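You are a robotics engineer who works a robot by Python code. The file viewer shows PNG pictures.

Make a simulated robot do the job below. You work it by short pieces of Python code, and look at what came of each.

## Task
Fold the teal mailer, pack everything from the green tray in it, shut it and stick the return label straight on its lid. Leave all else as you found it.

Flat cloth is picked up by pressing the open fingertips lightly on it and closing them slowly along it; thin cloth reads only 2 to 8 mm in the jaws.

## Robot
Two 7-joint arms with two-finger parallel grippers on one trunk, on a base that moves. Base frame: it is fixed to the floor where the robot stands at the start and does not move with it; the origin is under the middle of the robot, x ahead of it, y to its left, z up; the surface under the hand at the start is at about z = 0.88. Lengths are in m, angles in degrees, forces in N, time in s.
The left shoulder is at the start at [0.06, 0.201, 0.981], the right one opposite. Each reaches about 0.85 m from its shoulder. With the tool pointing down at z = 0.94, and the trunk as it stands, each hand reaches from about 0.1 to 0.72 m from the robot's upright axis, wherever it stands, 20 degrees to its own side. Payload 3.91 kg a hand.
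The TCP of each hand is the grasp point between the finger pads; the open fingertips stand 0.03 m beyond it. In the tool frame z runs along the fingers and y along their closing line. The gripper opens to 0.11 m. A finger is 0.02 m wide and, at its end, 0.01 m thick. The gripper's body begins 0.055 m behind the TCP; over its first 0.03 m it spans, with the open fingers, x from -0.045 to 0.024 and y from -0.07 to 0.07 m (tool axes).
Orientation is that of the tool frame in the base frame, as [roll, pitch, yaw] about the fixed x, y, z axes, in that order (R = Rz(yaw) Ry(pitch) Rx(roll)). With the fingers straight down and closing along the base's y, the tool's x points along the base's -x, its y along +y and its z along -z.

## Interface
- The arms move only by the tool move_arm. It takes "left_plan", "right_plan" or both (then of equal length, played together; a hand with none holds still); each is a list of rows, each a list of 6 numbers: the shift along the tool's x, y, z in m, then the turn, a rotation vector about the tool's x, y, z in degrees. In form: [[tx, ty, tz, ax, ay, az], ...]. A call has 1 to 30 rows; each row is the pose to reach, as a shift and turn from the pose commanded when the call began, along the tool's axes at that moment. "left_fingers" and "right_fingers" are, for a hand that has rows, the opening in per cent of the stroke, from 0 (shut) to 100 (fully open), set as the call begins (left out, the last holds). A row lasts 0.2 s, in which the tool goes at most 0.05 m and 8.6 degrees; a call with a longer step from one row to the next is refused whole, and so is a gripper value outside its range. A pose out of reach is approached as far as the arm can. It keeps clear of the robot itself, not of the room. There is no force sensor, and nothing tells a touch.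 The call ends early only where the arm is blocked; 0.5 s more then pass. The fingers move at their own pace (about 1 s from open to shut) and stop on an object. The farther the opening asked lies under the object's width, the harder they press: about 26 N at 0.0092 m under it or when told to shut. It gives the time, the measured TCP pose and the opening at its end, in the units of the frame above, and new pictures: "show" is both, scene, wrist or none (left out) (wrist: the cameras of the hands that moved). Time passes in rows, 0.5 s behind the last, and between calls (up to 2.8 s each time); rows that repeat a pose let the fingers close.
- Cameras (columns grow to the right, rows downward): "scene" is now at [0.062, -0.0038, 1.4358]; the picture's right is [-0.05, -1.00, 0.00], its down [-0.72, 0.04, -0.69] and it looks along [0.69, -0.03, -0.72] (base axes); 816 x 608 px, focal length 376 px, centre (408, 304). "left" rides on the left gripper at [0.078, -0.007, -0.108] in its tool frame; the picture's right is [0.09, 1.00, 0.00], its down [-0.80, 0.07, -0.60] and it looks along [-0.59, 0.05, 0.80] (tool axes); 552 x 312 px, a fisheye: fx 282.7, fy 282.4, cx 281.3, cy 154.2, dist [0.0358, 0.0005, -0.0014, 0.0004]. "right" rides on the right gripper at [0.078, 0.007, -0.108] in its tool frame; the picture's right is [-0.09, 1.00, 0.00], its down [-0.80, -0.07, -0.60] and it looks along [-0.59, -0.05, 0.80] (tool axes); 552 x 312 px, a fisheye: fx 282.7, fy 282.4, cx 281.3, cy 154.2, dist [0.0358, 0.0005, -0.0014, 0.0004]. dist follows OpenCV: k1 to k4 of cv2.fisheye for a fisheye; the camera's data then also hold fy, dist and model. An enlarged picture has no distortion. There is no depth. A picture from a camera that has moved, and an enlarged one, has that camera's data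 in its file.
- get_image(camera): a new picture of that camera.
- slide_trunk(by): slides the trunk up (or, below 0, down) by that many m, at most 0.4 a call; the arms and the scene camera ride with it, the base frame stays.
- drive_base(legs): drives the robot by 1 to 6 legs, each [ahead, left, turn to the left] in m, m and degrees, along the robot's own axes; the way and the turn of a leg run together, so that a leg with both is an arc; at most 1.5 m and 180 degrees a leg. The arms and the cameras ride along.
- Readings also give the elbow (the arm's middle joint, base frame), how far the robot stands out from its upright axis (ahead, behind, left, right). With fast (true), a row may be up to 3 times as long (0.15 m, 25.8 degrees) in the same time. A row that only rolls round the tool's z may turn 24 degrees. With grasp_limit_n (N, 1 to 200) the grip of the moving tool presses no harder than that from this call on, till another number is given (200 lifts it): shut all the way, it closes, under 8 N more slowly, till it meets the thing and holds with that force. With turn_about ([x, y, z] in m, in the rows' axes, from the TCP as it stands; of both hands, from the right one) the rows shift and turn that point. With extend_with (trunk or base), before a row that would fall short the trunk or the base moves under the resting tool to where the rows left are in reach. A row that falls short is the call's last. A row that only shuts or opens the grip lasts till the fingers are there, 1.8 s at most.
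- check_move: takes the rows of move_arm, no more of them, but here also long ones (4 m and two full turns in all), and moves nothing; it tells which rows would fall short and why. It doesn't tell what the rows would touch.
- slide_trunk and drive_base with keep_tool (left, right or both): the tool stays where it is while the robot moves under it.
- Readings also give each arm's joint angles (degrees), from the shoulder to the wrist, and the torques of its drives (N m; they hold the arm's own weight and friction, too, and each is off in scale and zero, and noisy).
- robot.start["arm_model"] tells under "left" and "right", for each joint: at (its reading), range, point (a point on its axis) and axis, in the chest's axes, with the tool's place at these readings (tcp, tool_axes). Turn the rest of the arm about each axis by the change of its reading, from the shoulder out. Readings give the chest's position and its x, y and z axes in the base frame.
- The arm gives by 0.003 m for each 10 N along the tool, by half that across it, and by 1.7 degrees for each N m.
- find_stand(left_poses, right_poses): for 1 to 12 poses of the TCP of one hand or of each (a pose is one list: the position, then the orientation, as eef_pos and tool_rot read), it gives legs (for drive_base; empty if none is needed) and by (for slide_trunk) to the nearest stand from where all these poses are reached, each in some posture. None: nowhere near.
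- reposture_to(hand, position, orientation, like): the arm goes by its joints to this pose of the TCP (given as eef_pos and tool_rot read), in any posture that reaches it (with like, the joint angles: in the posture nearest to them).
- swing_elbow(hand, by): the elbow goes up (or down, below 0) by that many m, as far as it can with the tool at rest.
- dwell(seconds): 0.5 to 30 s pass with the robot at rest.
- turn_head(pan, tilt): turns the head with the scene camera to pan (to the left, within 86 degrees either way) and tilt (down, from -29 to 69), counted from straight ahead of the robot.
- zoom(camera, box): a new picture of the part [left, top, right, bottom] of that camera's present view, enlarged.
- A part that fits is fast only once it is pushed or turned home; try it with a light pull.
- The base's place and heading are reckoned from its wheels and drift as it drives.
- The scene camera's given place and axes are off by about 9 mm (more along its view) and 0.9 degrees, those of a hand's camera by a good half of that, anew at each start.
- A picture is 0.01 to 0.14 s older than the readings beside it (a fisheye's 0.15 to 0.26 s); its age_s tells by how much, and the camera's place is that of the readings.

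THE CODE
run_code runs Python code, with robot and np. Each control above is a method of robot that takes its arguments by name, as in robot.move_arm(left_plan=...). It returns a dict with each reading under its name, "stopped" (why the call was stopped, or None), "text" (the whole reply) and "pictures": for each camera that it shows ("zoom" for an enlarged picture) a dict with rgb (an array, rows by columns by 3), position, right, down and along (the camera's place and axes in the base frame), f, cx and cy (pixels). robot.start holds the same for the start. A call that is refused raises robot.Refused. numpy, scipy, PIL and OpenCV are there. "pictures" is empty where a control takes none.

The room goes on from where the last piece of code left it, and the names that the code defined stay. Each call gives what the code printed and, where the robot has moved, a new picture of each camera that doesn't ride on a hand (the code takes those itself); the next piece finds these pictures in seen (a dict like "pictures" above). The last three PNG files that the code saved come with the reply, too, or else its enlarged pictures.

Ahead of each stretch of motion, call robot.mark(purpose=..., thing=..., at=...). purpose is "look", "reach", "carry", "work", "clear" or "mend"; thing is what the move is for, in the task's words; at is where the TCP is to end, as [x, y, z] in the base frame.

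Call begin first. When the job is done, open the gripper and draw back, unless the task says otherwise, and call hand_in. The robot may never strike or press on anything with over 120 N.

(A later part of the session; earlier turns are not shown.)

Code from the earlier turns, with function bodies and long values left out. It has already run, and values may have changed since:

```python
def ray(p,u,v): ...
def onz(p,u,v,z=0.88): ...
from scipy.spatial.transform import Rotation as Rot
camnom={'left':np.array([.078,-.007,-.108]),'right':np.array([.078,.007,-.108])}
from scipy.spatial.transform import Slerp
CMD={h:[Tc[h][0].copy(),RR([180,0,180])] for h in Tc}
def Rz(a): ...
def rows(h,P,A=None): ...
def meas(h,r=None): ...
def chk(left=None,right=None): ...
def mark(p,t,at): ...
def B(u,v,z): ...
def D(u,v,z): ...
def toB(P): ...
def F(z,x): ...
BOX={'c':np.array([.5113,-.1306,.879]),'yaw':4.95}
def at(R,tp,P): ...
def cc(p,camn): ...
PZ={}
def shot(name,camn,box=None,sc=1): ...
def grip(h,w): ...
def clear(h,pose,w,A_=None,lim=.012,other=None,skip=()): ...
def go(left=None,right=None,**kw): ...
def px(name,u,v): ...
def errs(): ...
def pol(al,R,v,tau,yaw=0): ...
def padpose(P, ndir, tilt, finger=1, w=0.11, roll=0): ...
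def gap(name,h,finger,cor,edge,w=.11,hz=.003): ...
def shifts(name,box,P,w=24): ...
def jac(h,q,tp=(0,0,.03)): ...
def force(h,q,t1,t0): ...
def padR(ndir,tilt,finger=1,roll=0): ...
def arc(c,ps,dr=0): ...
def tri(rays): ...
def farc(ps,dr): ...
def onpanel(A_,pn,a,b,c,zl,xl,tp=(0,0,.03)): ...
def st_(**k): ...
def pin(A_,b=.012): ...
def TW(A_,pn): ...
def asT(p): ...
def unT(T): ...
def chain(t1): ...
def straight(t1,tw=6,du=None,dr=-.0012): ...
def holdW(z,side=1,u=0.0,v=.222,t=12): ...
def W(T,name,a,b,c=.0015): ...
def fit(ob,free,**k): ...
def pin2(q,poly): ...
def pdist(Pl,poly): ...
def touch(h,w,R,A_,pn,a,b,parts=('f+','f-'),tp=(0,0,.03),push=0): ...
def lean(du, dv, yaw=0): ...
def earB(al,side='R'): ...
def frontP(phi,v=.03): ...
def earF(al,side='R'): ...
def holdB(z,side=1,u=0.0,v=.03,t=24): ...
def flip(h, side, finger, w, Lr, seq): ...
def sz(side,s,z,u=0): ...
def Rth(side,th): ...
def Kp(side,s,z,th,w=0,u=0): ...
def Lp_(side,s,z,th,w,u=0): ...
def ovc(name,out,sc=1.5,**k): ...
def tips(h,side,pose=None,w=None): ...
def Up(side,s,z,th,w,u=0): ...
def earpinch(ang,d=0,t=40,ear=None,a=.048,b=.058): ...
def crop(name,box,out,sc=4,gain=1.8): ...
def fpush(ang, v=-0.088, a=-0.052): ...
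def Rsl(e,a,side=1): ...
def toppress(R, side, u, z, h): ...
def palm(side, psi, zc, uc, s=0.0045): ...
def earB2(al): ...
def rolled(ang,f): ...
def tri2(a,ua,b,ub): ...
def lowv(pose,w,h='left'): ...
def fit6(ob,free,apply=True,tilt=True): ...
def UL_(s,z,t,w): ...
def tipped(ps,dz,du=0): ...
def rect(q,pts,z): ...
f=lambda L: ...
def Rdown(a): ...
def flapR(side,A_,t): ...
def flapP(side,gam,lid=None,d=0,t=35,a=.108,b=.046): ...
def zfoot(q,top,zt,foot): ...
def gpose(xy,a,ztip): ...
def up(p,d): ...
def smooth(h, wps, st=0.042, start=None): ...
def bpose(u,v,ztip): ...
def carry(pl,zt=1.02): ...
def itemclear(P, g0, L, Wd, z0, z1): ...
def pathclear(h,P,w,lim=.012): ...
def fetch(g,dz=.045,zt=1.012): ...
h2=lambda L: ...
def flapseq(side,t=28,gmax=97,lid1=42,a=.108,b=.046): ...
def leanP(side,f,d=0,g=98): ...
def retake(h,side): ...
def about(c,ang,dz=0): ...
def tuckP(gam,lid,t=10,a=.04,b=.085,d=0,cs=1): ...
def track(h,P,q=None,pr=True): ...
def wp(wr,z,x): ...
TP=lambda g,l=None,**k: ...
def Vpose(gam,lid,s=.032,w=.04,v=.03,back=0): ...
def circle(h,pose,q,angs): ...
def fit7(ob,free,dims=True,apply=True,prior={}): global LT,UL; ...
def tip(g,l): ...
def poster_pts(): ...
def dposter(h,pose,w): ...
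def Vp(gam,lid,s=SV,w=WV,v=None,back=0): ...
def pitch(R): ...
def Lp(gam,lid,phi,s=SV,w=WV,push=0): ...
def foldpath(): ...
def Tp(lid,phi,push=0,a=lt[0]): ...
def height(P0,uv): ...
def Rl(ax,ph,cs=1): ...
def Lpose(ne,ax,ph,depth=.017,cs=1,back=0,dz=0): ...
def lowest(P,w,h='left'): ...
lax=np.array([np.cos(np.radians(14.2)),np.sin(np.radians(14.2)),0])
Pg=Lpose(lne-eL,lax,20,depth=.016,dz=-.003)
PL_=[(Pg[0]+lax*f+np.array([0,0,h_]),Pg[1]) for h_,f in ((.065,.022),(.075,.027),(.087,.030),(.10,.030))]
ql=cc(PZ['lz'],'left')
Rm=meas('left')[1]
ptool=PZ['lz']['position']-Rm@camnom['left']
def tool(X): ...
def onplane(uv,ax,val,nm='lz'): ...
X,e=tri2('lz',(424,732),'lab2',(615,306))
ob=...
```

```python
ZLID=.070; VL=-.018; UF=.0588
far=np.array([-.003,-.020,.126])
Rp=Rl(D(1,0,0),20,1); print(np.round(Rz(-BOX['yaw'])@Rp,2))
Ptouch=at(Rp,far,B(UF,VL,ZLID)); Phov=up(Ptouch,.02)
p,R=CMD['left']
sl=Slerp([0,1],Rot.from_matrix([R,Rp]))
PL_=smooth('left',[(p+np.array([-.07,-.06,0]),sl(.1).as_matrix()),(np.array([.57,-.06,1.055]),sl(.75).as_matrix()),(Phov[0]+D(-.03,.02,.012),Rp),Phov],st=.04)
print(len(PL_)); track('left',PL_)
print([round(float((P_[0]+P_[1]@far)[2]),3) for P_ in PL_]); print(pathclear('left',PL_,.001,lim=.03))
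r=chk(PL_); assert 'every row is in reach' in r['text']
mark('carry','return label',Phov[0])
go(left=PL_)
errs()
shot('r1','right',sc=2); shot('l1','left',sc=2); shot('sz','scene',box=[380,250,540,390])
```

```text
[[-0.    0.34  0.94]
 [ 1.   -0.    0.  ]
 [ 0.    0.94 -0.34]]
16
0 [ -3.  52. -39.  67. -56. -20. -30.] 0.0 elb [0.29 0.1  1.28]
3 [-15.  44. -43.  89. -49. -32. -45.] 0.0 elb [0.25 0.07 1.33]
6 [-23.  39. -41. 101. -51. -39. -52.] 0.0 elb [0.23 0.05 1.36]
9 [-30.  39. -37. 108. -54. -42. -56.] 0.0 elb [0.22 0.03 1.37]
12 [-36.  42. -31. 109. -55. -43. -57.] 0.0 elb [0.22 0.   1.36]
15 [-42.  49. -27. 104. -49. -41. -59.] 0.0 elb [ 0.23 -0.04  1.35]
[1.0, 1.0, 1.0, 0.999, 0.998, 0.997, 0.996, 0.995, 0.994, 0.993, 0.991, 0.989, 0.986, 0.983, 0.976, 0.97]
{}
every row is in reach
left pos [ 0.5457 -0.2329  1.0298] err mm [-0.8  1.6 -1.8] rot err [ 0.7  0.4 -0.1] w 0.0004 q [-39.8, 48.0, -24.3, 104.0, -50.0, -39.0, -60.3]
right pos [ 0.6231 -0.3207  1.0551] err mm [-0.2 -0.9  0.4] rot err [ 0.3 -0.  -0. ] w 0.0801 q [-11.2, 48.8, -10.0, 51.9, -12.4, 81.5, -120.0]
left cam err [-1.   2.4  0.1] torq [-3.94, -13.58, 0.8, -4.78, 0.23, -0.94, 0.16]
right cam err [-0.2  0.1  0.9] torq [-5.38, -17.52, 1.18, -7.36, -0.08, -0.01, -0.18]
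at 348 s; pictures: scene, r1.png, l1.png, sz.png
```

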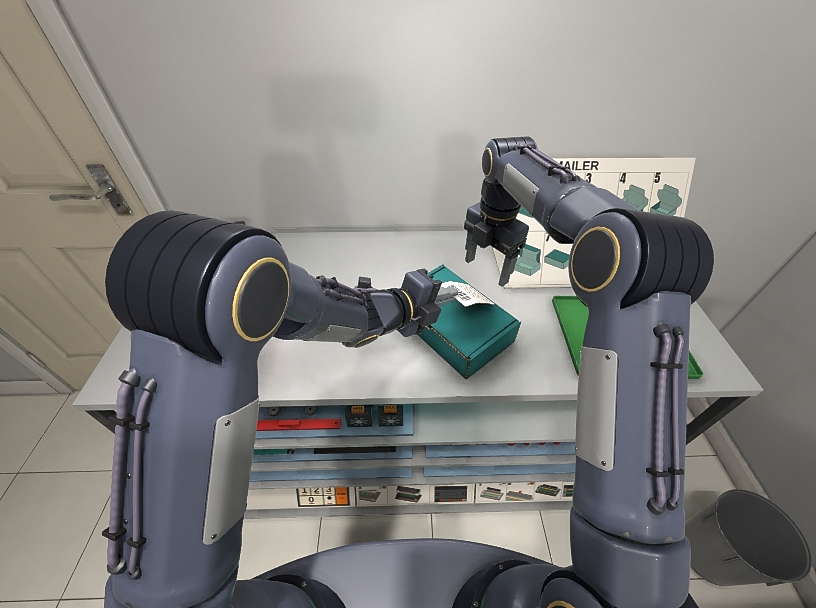

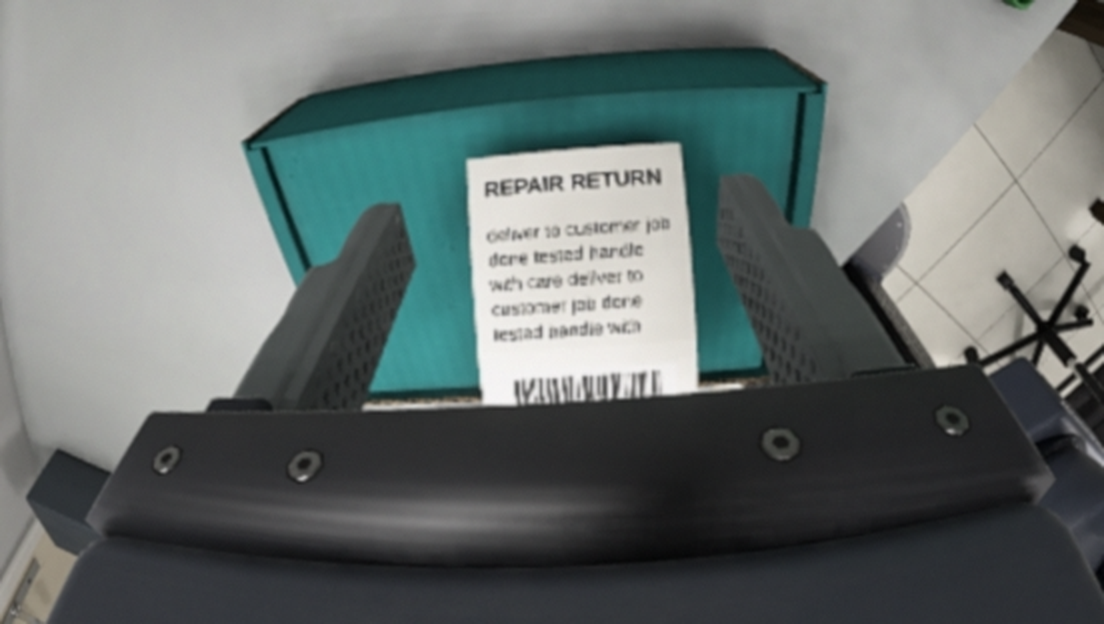

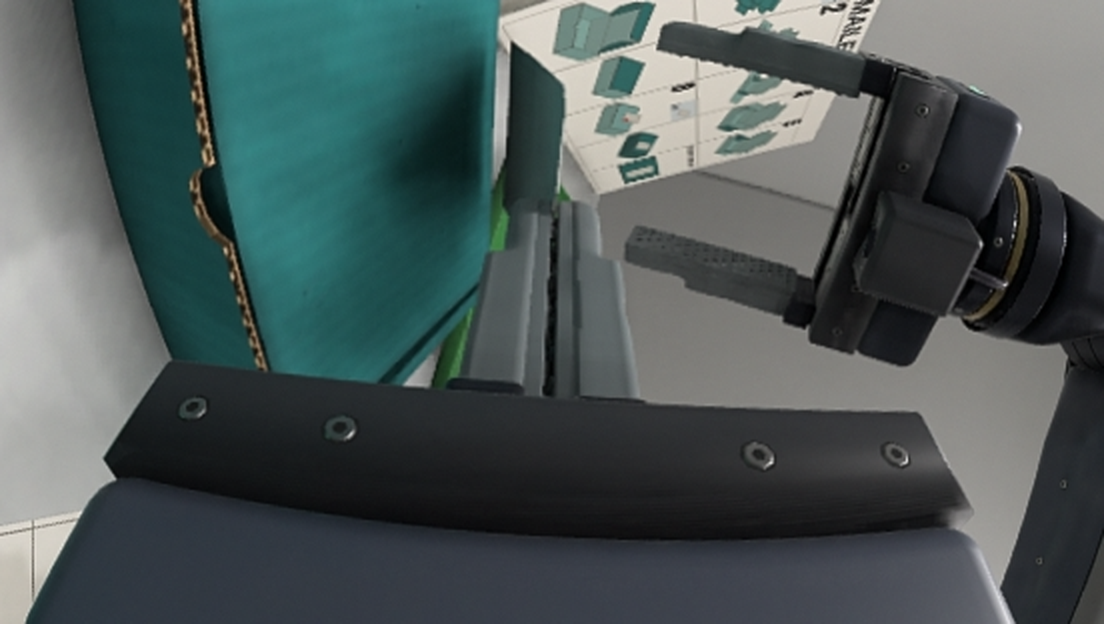

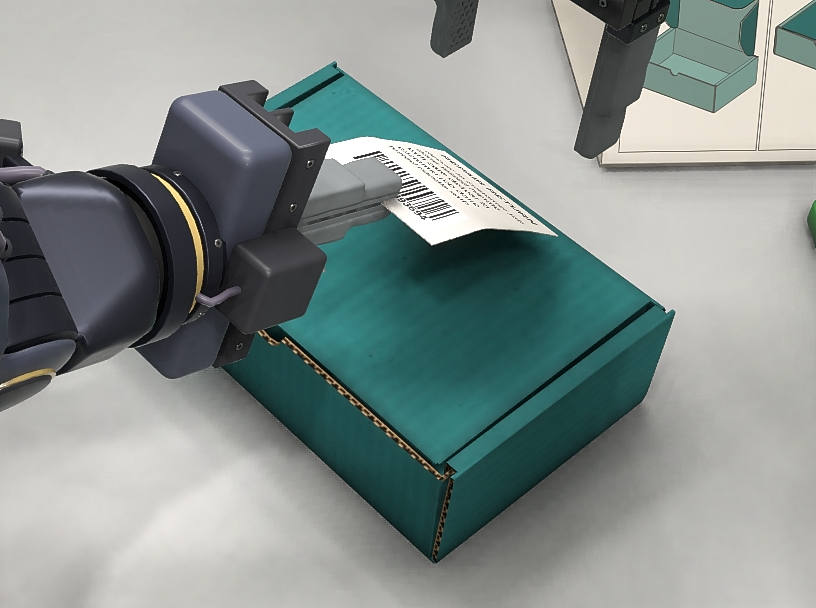

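```python
XL,e1=tri2('r1',(466,158),'sz',(444,150)); XR,e2=tri2('r1',(681,142),'sz',(557,235)); XL2,e3=tri2('r1',(466,158),'l1',(511,41))
b=toB(np.array([XL,XR,XL2])); print(np.round(b,4),e1,e2,e3,'far edge yaw',np.degrees(np.arctan2(-(b[0,0]-b[1,0]),b[0,1]-b[1,1])))
def onB(nm,uv,z):
    q=cc(PZ[nm],PZ[nm]['cam']); sc=PZ[nm]['sc']; return toB(np.ravel(onz(q,(uv[0]+.5)/sc-.5,(uv[1]+.5)/sc-.5,.8797+z))[None])[0]
zf=b[:2,2].mean()
for nm,a_,b_,z in (('r1',(466,158),(681,142),zf),('r1',(268,144),(802,92),.069),('sz',(444,150),(557,235),zf),('sz',(347,73),(653,300),.0695),('sz',(270,333),(438,462),.0695)):
    P1,P2=onB(nm,a_,z),onB(nm,b_,z); print(nm,np.round(P1,4),np.round(P2,4),round(np.degrees(np.arctan2(-(P1[0]-P2[0]),P1[1]-P2[1])),2))
p,R=meas('left'); zn=(p+R@np.array([-.041,0,.016]))[2]-.8797; print('near right',np.round(onB('sz',(431,245),zn),4))
```

```text
[[ 0.0579  0.0202  0.0847]
 [ 0.057  -0.0563  0.0851]
 [ 0.0583  0.02    0.086 ]] 0.00014656911752624426 0.0007912812876735885 6.268221649666122e-05 far edge yaw -0.6558099296758125
r1 [0.0579 0.0202 0.0849] [ 0.0571 -0.0567  0.0849] -0.6
r1 [0.0708 0.1061 0.069 ] [ 0.07   -0.1072  0.069 ] -0.23
sz [0.0577 0.02   0.0849] [ 0.057  -0.0559  0.0849] -0.53
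sz [0.0737 0.1058 0.0695] [ 0.0731 -0.1055  0.0695] -0.18
sz [-0.0815 -0.0043  0.0695] [-0.0738 -0.1056  0.0695] 4.37
near right [-0.0396 -0.0559  0.1443]
at 348 s; pictures: none, as the robot has not moved
```

```python
p,R=CMD['left']; pm=meas('left')[0]; tb=toB(pm[None])[0]; print(np.round(tb,4))
Xf=(XL+XR)/2; Q=Rz(.4); p=Xf+Q@(p-Xf)+D(.001,0,0); R=Q@R
d0=b[:2,0].mean()-tb[0]; h0=tb[2]-zf; gap=zf-ZLID; print(d0,h0,gap)
c0=np.hypot(d0-.0432,h0-.0157)
PL_=[(p-np.array([0,0,gap*.6]),R),(p-np.array([0,0,gap]),R)]
hs=np.linspace(h0,.0235,7)[1:]
for k,h_ in enumerate(hs):
    c=c0+(.0845-c0)*(k+1)/len(hs); d_=.0432+np.sqrt(c*c-(h_-.0157)**2)
    PL_.append((p-np.array([0,0,gap+h0-h_])-D(1,0,0)*(d_-d0),R))
print(round(c0,4),np.round(toB(np.array([P_[0] for P_ in PL_])),4),clear('left',PL_[-1],.001,lim=.015))
mark('carry','return label',PL_[-1][0])
go(left=PL_)
errs()
shot('r1','right',sc=2); shot('lz','left',box=[160,0,380,220],sc=1.6); shot('sz','scene',box=[380,250,540,390])
```

```text
[-0.0545 -0.0145  0.1501]
0.11189719710824428 0.06520010338851134 0.014899896611488661
0.0847 [[-0.0518 -0.0158  0.1429]
 [-0.0518 -0.0158  0.137 ]
 [-0.0563 -0.0158  0.13  ]
 [-0.0598 -0.0158  0.1231]
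 [-0.0627 -0.0158  0.1161]
 [-0.0648 -0.0158  0.1092]
 [-0.0663 -0.0158  0.1022]
 [-0.0672 -0.0158  0.0953]] {'f-:front': 13, 'f-:lid': 7, 'f-:tuck': 13}
left pos [ 0.5371 -0.2204  0.972 ] err mm [ 0.9  3.9 -3. ] rot err [ 0.6  0.5 -0. ] w 0.0004 q [-38.0, 55.5, -25.9, 106.6, -43.0, -47.9, -67.9]
right pos [ 0.6231 -0.3207  1.055 ] err mm [-0.2 -0.9  0.3] rot err [ 0.3 -0.  -0. ] w 0.0801 q [-11.2, 48.8, -10.0, 52.0, -12.4, 81.3, -120.0]
left cam err [ 0.4  3.  -2. ] torq [-3.98, -13.81, 0.49, -3.92, 0.16, -1.0, 0.14]
right cam err [-0.2  0.1  0.9] torq [-5.33, -17.96, 1.17, -7.26, -0.07, 0.0, -0.18]
at 350 s; pictures: scene, r1.png, lz.png, sz.png
```

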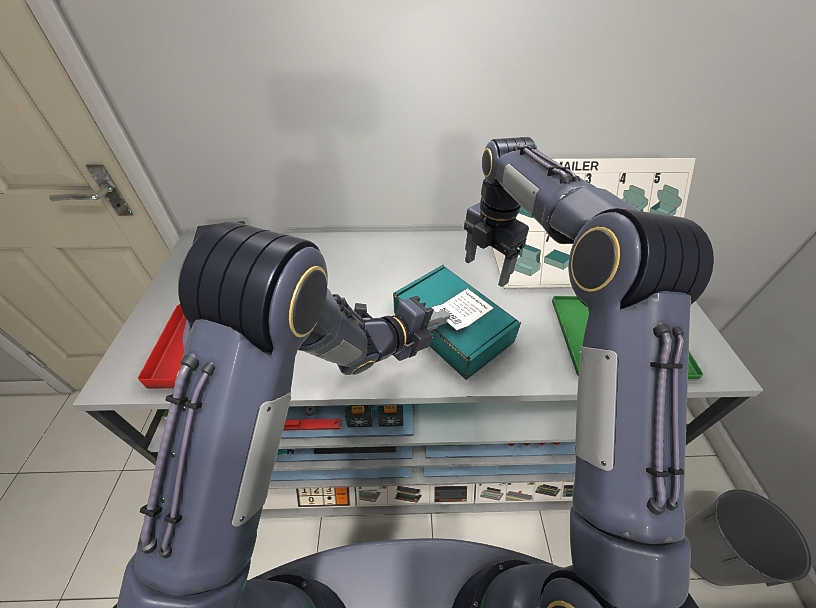

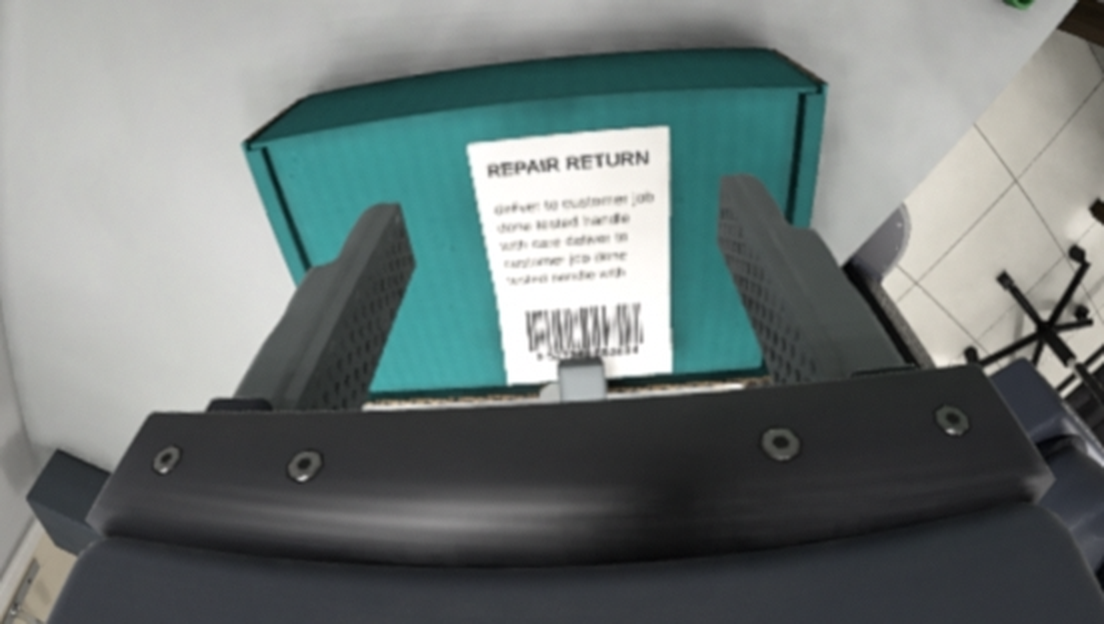

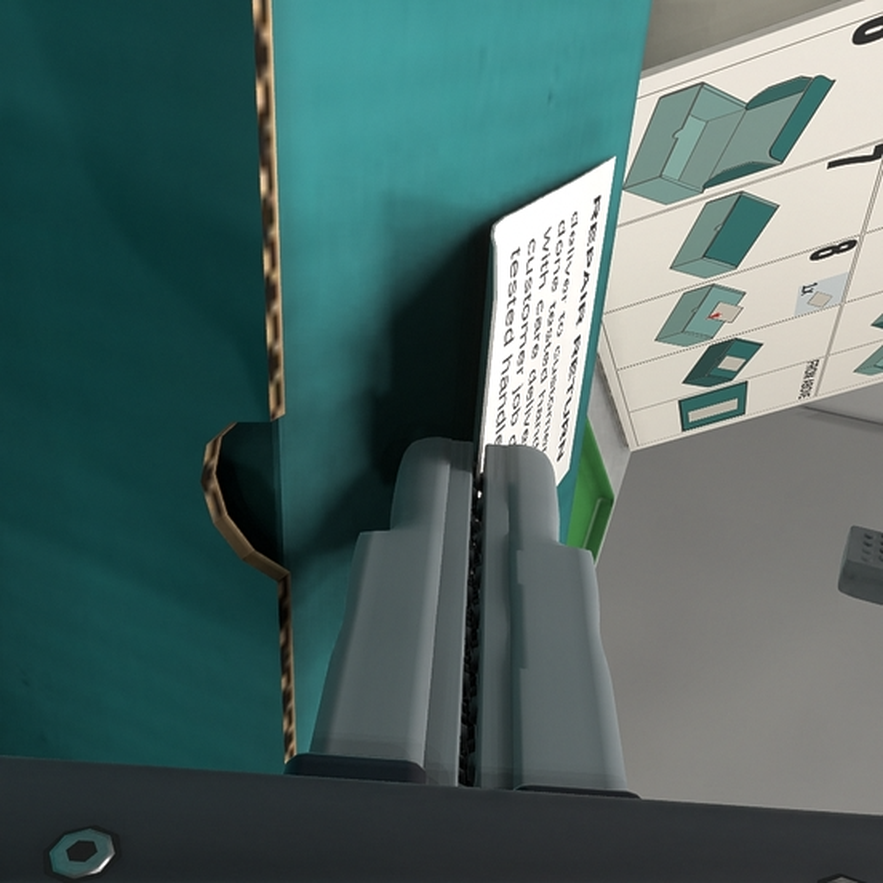

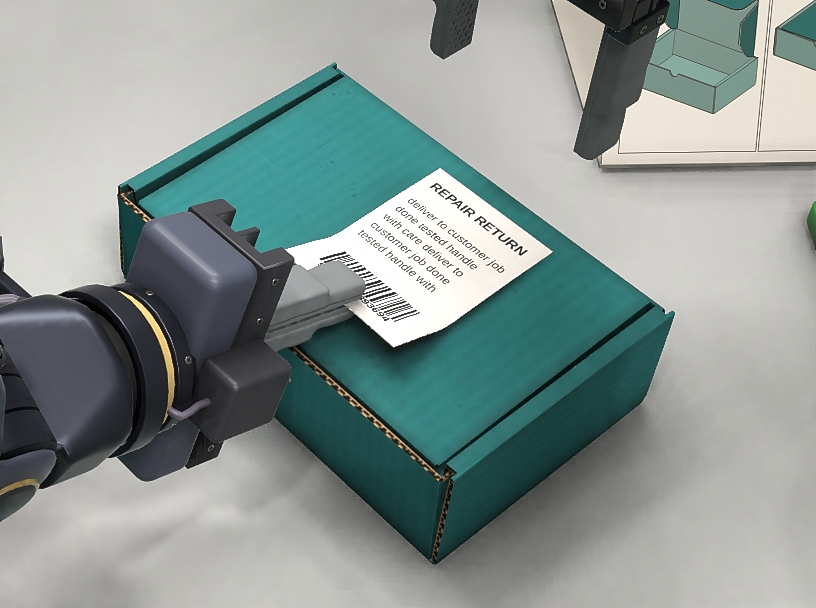

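```python
for nm,a_,b_ in (('r1',(466,143),(669,126)),('sz',(440,168),(552,252)),('sz',(552,252),(447,328)),('sz',(440,168),(345,231))):
    P1,P2=onB(nm,a_,.0705),onB(nm,b_,.0705); print(nm,np.round(P1,4),np.round(P2,4),round(np.degrees(np.arctan2(P1[1]-P2[1],P1[0]-P2[0])),2))
Rh=F((0,0,-1),(1,0,0))
def Pr(u,dz): return (B(u,VL,ZLID+.03+dz),Rh)
def dab(u): return [Pr(u,.004),Pr(u,-.004),Pr(u,-.004)]
PR_=smooth('right',[Pr(.046,.025),Pr(.046,.008)],st=.03)+dab(.046)[1:]+[Pr(.043,.007),Pr(.023,.007)]+dab(.02)[1:]+[Pr(.017,.007),Pr(-.002,.007)]+dab(-.005)[1:]
print(len(PR_),clear('right',PR_[-1],.036,lim=0,other=('left',tuple(CMD['left']),.001)))
r=chk(right=PR_); assert 'every row is in reach' in r['text']
mark('work','return label',PR_[-1][0])
go(right=PR_,rf=33)
errs()
shot('r1','right',sc=2); shot('lz','left',box=[160,0,380,220],sc=1.6); shot('sz','scene',box=[380,250,540,390])
```

```text
r1 [0.0586 0.0224 0.0705] [ 0.0584 -0.0547  0.0705] 89.82
sz [0.0594 0.0218 0.0705] [ 0.0593 -0.0541  0.0705] 89.96
sz [ 0.0593 -0.0541  0.0705] [-0.0155 -0.0551  0.0705] 0.73
sz [0.0594 0.0218 0.0705] [-0.0091  0.0207  0.0705] 0.93
13 {'hands': 21}
every row is in reach
left pos [ 0.5369 -0.2206  0.9713] err mm [ 0.7  3.7 -3.7] rot err [1.1 0.9 0.1] w 0.0004 q [-37.9, 55.6, -26.0, 106.5, -43.3, -47.5, -67.6]
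right pos [ 0.5787 -0.2725  0.9794] err mm [ 2.5 -0.5  3.7] rot err [-0.2 -0.3 -0.4] w 0.036 q [-16.5, 47.9, -11.6, 71.4, -12.8, 64.4, -112.3]
left cam err [ 0.2  5.6 -4.7] torq [-6.1, -16.92, 1.31, -6.08, 0.5, -2.04, 0.13]
right cam err [ 1.2 -0.3  5.3] torq [-4.57, -11.49, 1.61, -3.73, 0.48, -0.1, -0.16]
at 353 s; pictures: scene, r1.png, lz.png, sz.png
```

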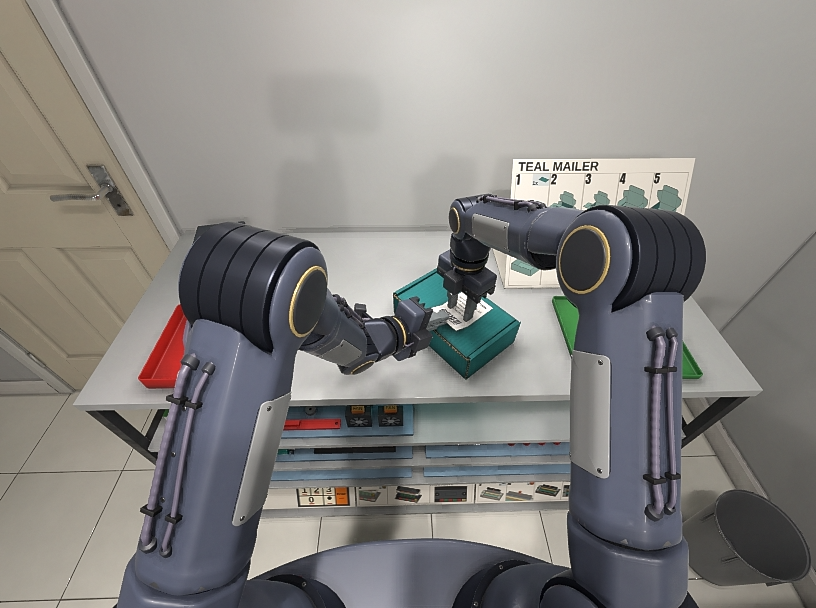

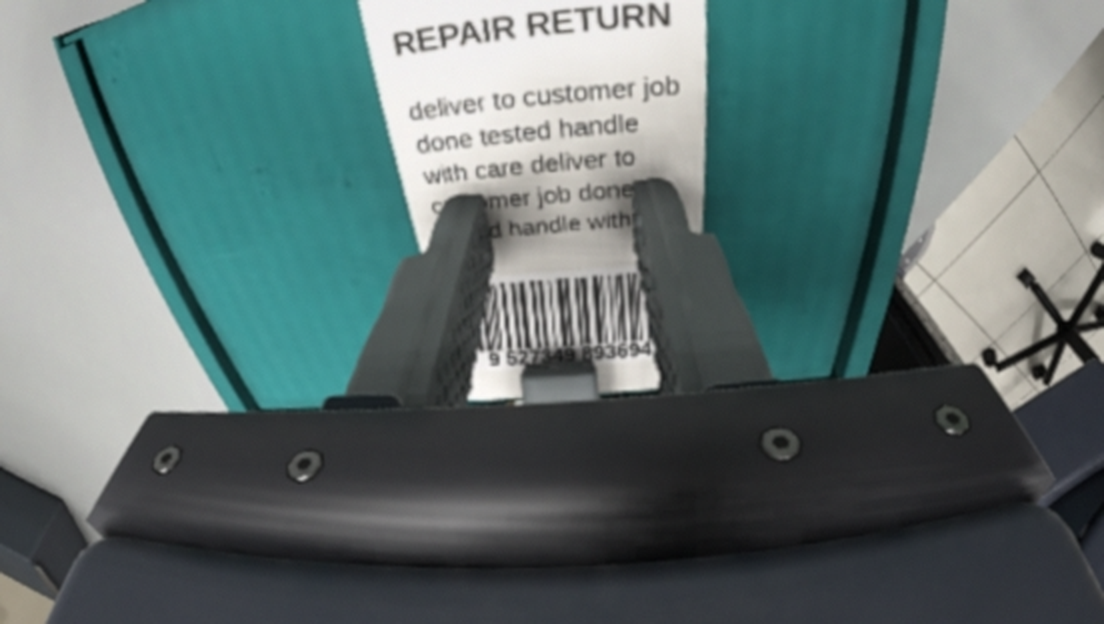

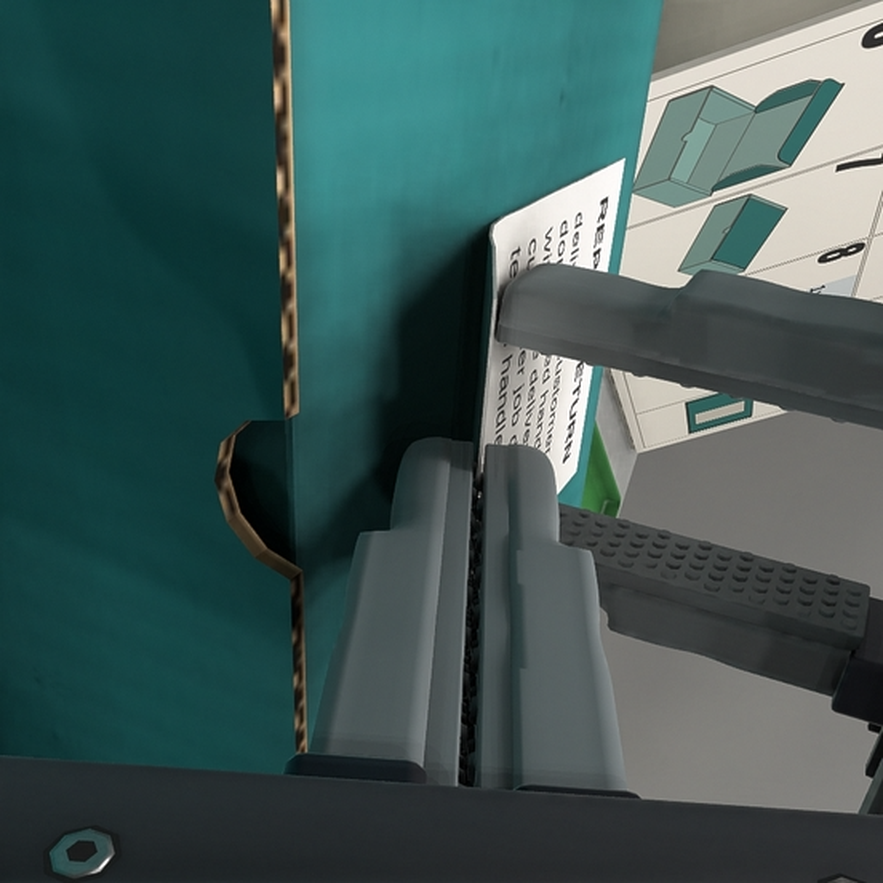

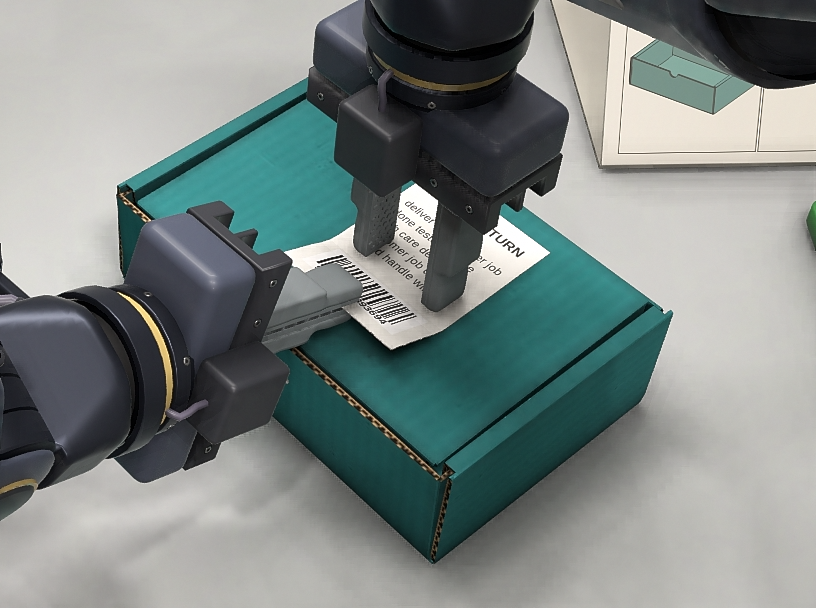

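```python
p,R=CMD['left']; P1=(p+np.array([0,0,.004]),R)
mark('clear','return label',P1[0]-D(.035,0,0))
r=go(left=[P1,P1],lf=10)
if r['left_grip_width']>.008:
    go(left=[(P1[0]-D(d,0,0)+np.array([0,0,z]),R) for d,z in ((.006,0),(.014,.0005),(.024,.002),(.036,.005))])
errs()
shot('r1','right',sc=2); shot('lz','left',box=[160,0,380,220],sc=1.6); shot('sz','scene',box=[380,250,540,390])
```

```text
left pos [ 0.5363 -0.2209  0.977 ] err mm [ 0.1  3.4 -2. ] rot err [0.6 0.3 0.2] w 0.0111 q [-38.1, 54.9, -25.9, 106.6, -43.2, -47.6, -67.7]
right pos [ 0.5783 -0.2721  0.9789] err mm [ 2.1 -0.1  3.2] rot err [-0.2 -0.3 -0.2] w 0.036 q [-16.5, 48.0, -11.5, 71.4, -12.8, 64.4, -112.3]
left pos [ 0.5116 -0.1935  0.9833] err mm [-0.5  4.  -0.7] rot err [0.6 0.4 0.1] w 0.0111 q [-37.1, 50.9, -27.3, 113.2, -45.0, -50.6, -69.6]
right pos [ 0.5771 -0.2732  0.9787] err mm [ 0.9 -1.2  3. ] rot err [-0.1 -0.2 -0.2] w 0.036 q [-16.5, 48.1, -11.5, 71.4, -12.7, 64.5, -112.3]
left cam err [-0.3  4.8 -0.5] torq [-4.22, -12.38, 0.74, -3.9, 0.23, -0.93, 0.15]
right cam err [1.  0.3 4. ] torq [-3.91, -12.28, 1.37, -4.42, 0.28, -0.18, -0.17]
at 355 s; pictures: scene, r1.png, lz.png, sz.png
```

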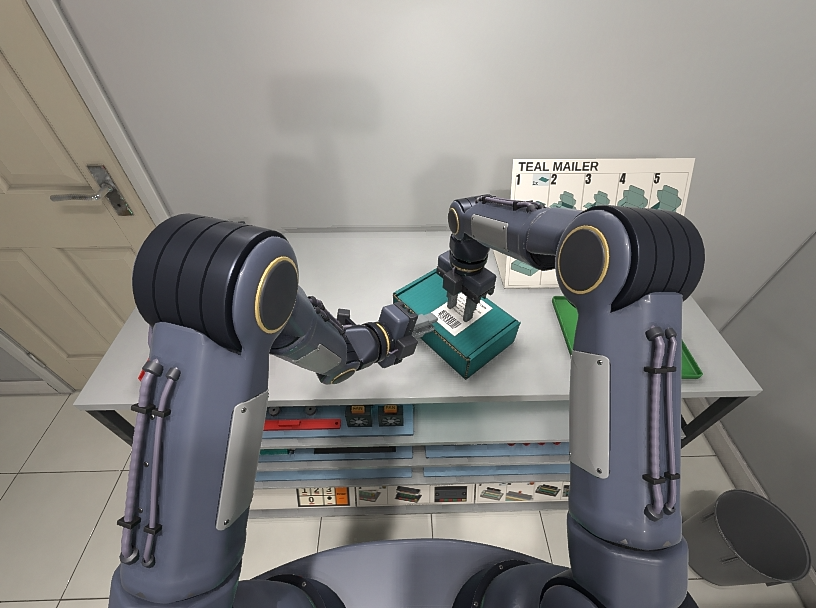

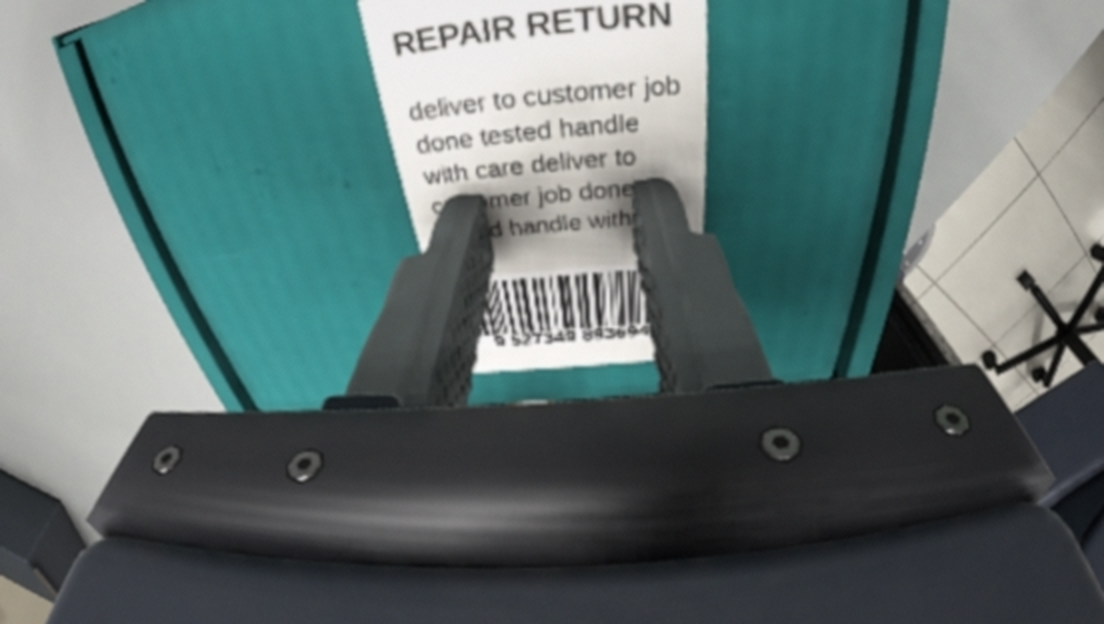

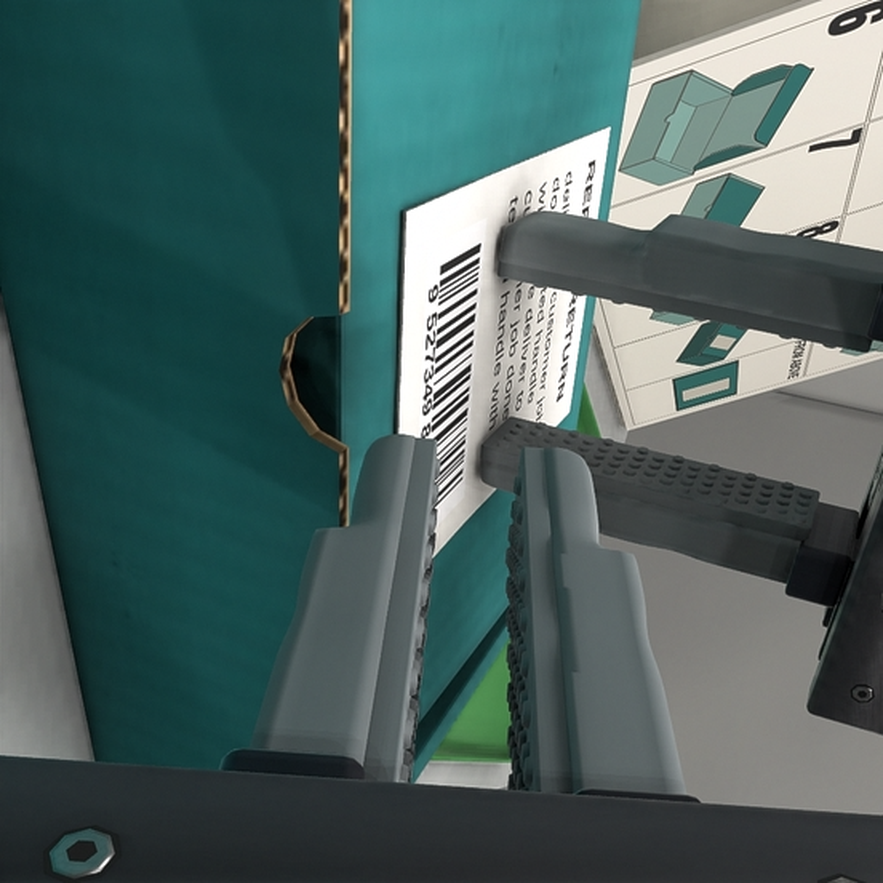

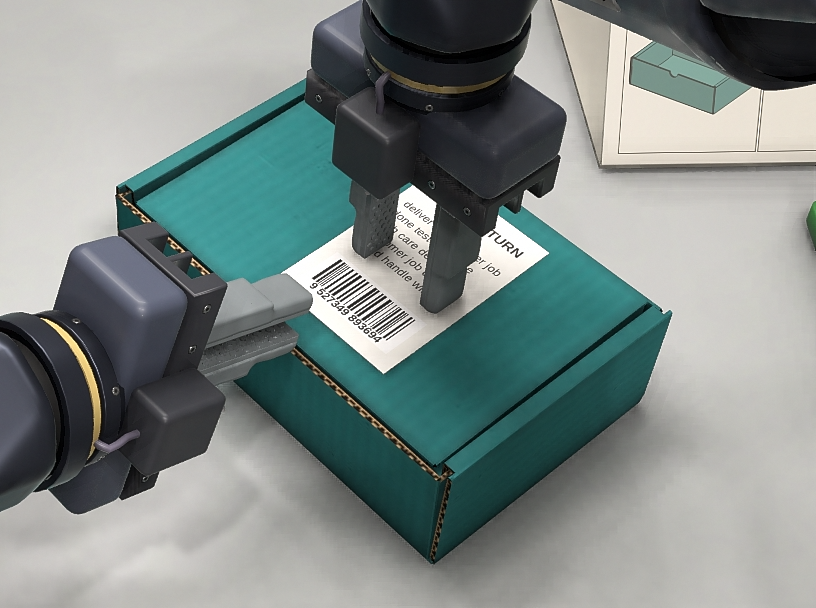

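```python
dab3=lambda u:[Pr(u,-.004)]*3
PR_=[Pr(-.006,.007),Pr(-.023,.007)]+dab3(-.025)+[Pr(-.027,.007),Pr(-.043,.007)]+dab3(-.045)
p,R=CMD['left']; Lb=(p+D(-.04,0,.012),R)
PL_=[(p+D(-.02,0,.005),R)]+[Lb]*(len(PR_)-1)
print(clear('right',PR_[-1],.036,lim=0,other=('left',Lb,.011)))
r=chk(PL_,PR_); assert 'every row is in reach' in r['text']
mark('work','return label',PR_[-1][0])
go(PL_,PR_); errs()
PR2=[Pr(-.045,.008)]+smooth('right',[Pr(-.04,.04),Pr(.03,.085)],start=Pr(-.045,.008))
mark('clear','return label',PR2[-1][0])
go(right=PR2,rf=100)
shot('r1','right',sc=2); shot('lz','left',box=[200,0,360,190],sc=2); shot('sz','scene',box=[380,250,540,390])
```

```text
{}
every row is in reach
left pos [ 0.4862 -0.1639  0.9943] err mm [ 0.9  3.9 -1.7] rot err [0.5 0.3 0.1] w 0.0111 q [-35.9, 45.4, -29.1, 119.8, -48.3, -52.7, -71.0]
right pos [ 0.5493 -0.242   0.9771] err mm [-0.1  0.3  1.4] rot err [-0.   0.  -0.3] w 0.036 q [-20.3, 46.4, -10.9, 77.1, -13.3, 62.0, -107.4]
left cam err [ 1.4  3.2 -1.3] torq [-3.72, -10.99, 0.8, -3.6, 0.24, -1.01, 0.13]
right cam err [-0.6  2.1  3. ] torq [-3.86, -12.73, 1.05, -5.49, -0.01, -0.12, -0.18]
left pos [ 0.4864 -0.1641  0.9942] err mm [ 1.1  3.7 -1.8] rot err [0.5 0.3 0.1] w 0.0111 q [-35.9, 45.4, -29.1, 119.9, -48.2, -52.7, -71.0]
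right pos [ 0.6013 -0.2979  1.0651] err mm [1.6 0.1 0.4] rot err [ 0.   0.1 -0.3] w 0.1098 q [-14.6, 45.4, -9.9, 57.8, -13.0, 80.1, -116.6]
at 359 s; pictures: scene, r1.png, lz.png, sz.png
```

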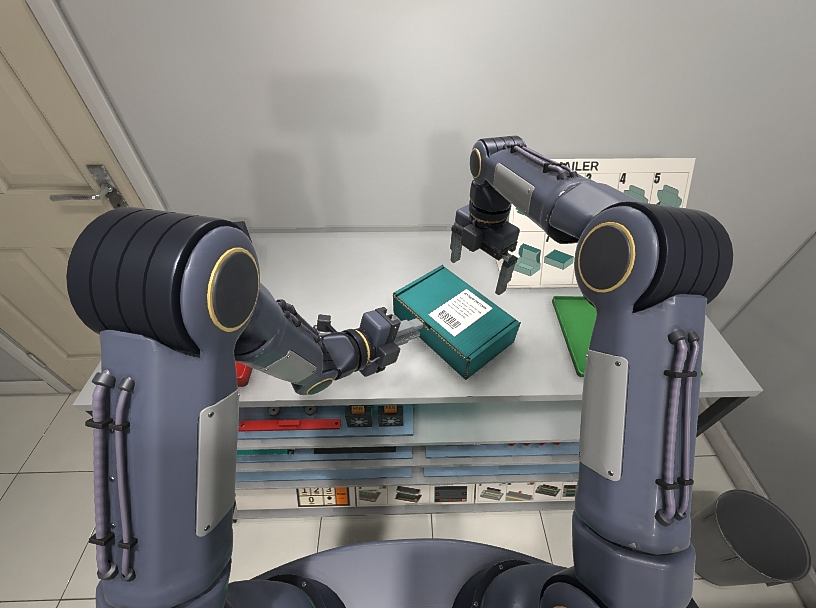

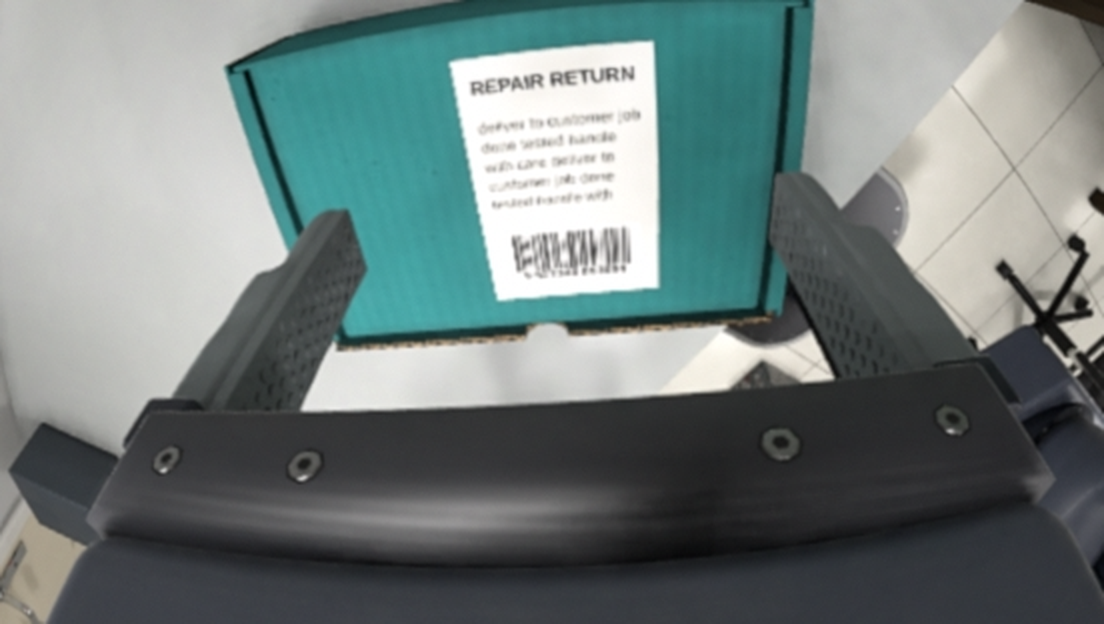

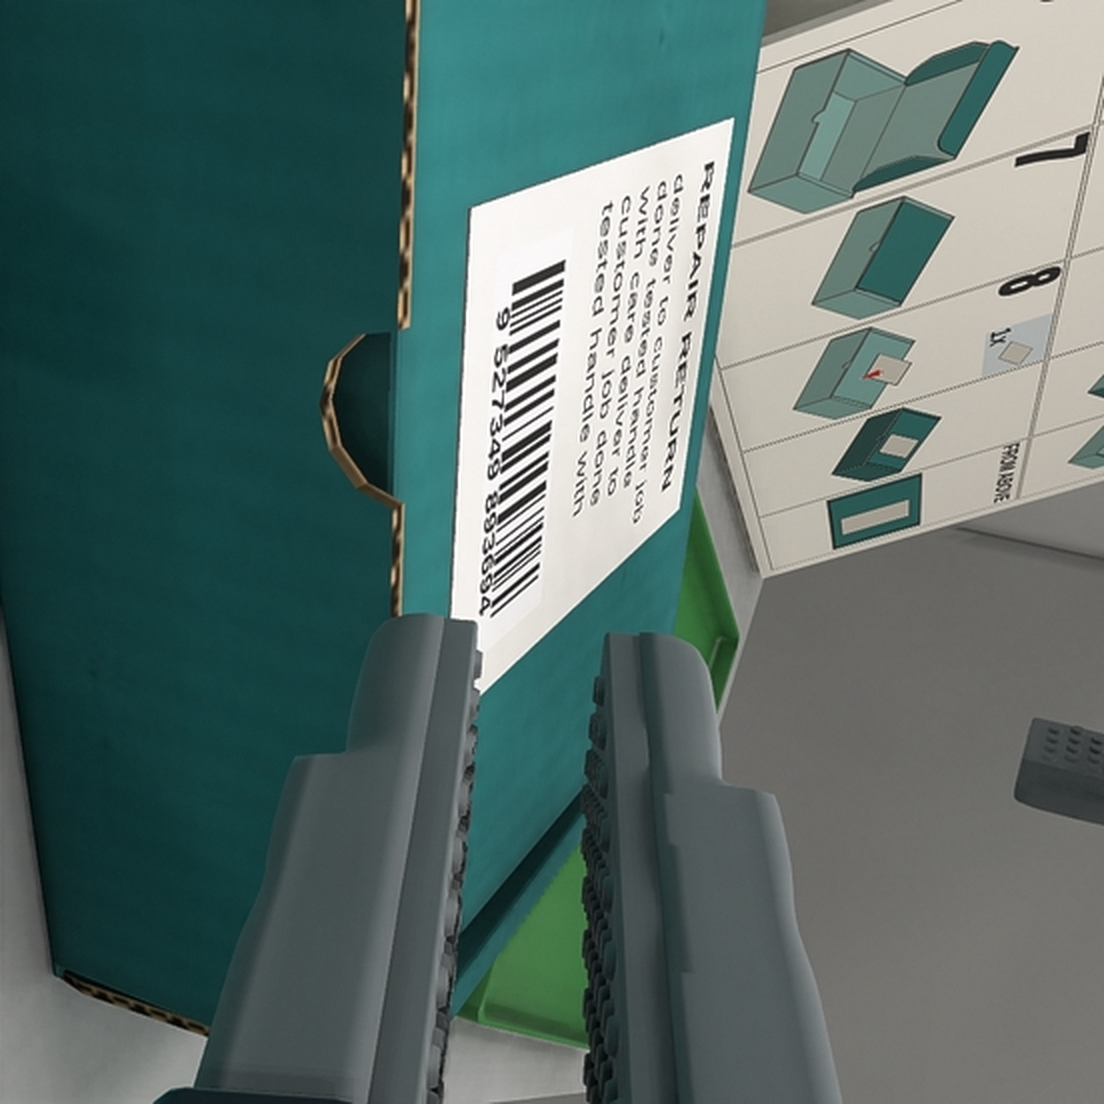

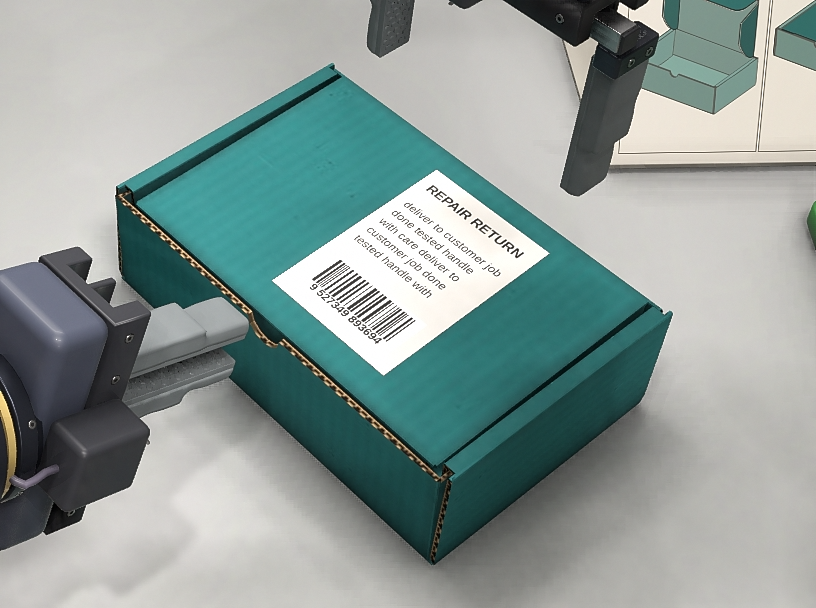

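```python
Cn=np.array([onB('sz',uv,.069) for uv in ((437,170),(549,254),(384,375),(272,281))]); Ld=np.array([onB('sz',uv,.069) for uv in ((342,74),(648,300),(436,463),(137,205))])
print(np.round(Cn,4)); print(np.round(Ld,4))
ang=lambda a,b: round(float(np.degrees(np.arctan2(*(a-b)[[1,0]]))),2)
print('label sides',ang(Cn[0],Cn[3]),ang(Cn[1],Cn[2]),'lid sides',ang(Ld[0],Ld[3]),ang(Ld[1],Ld[2]),'ends',ang(Cn[0],Cn[1]),ang(Cn[3],Cn[2]),'lid',ang(Ld[0],Ld[1]),ang(Ld[3],Ld[2]))
shot('e1','left',box=[245,5,325,70],sc=2); shot('e2','scene',box=[425,285,500,340])
```

```text
[[ 0.0583  0.0228  0.069 ]
 [ 0.0584 -0.0532  0.069 ]
 [-0.0572 -0.0553  0.069 ]
 [-0.0583  0.0202  0.069 ]]
[[ 0.0722  0.1081  0.069 ]
 [ 0.0723 -0.1034  0.069 ]
 [-0.0742 -0.1048  0.069 ]
 [-0.0766  0.1015  0.069 ]]
label sides 1.3 1.06 lid sides 2.53 0.56 ends 90.05 90.84 lid 90.05 90.68
at 359 s; pictures: e1.png, e2.png
```

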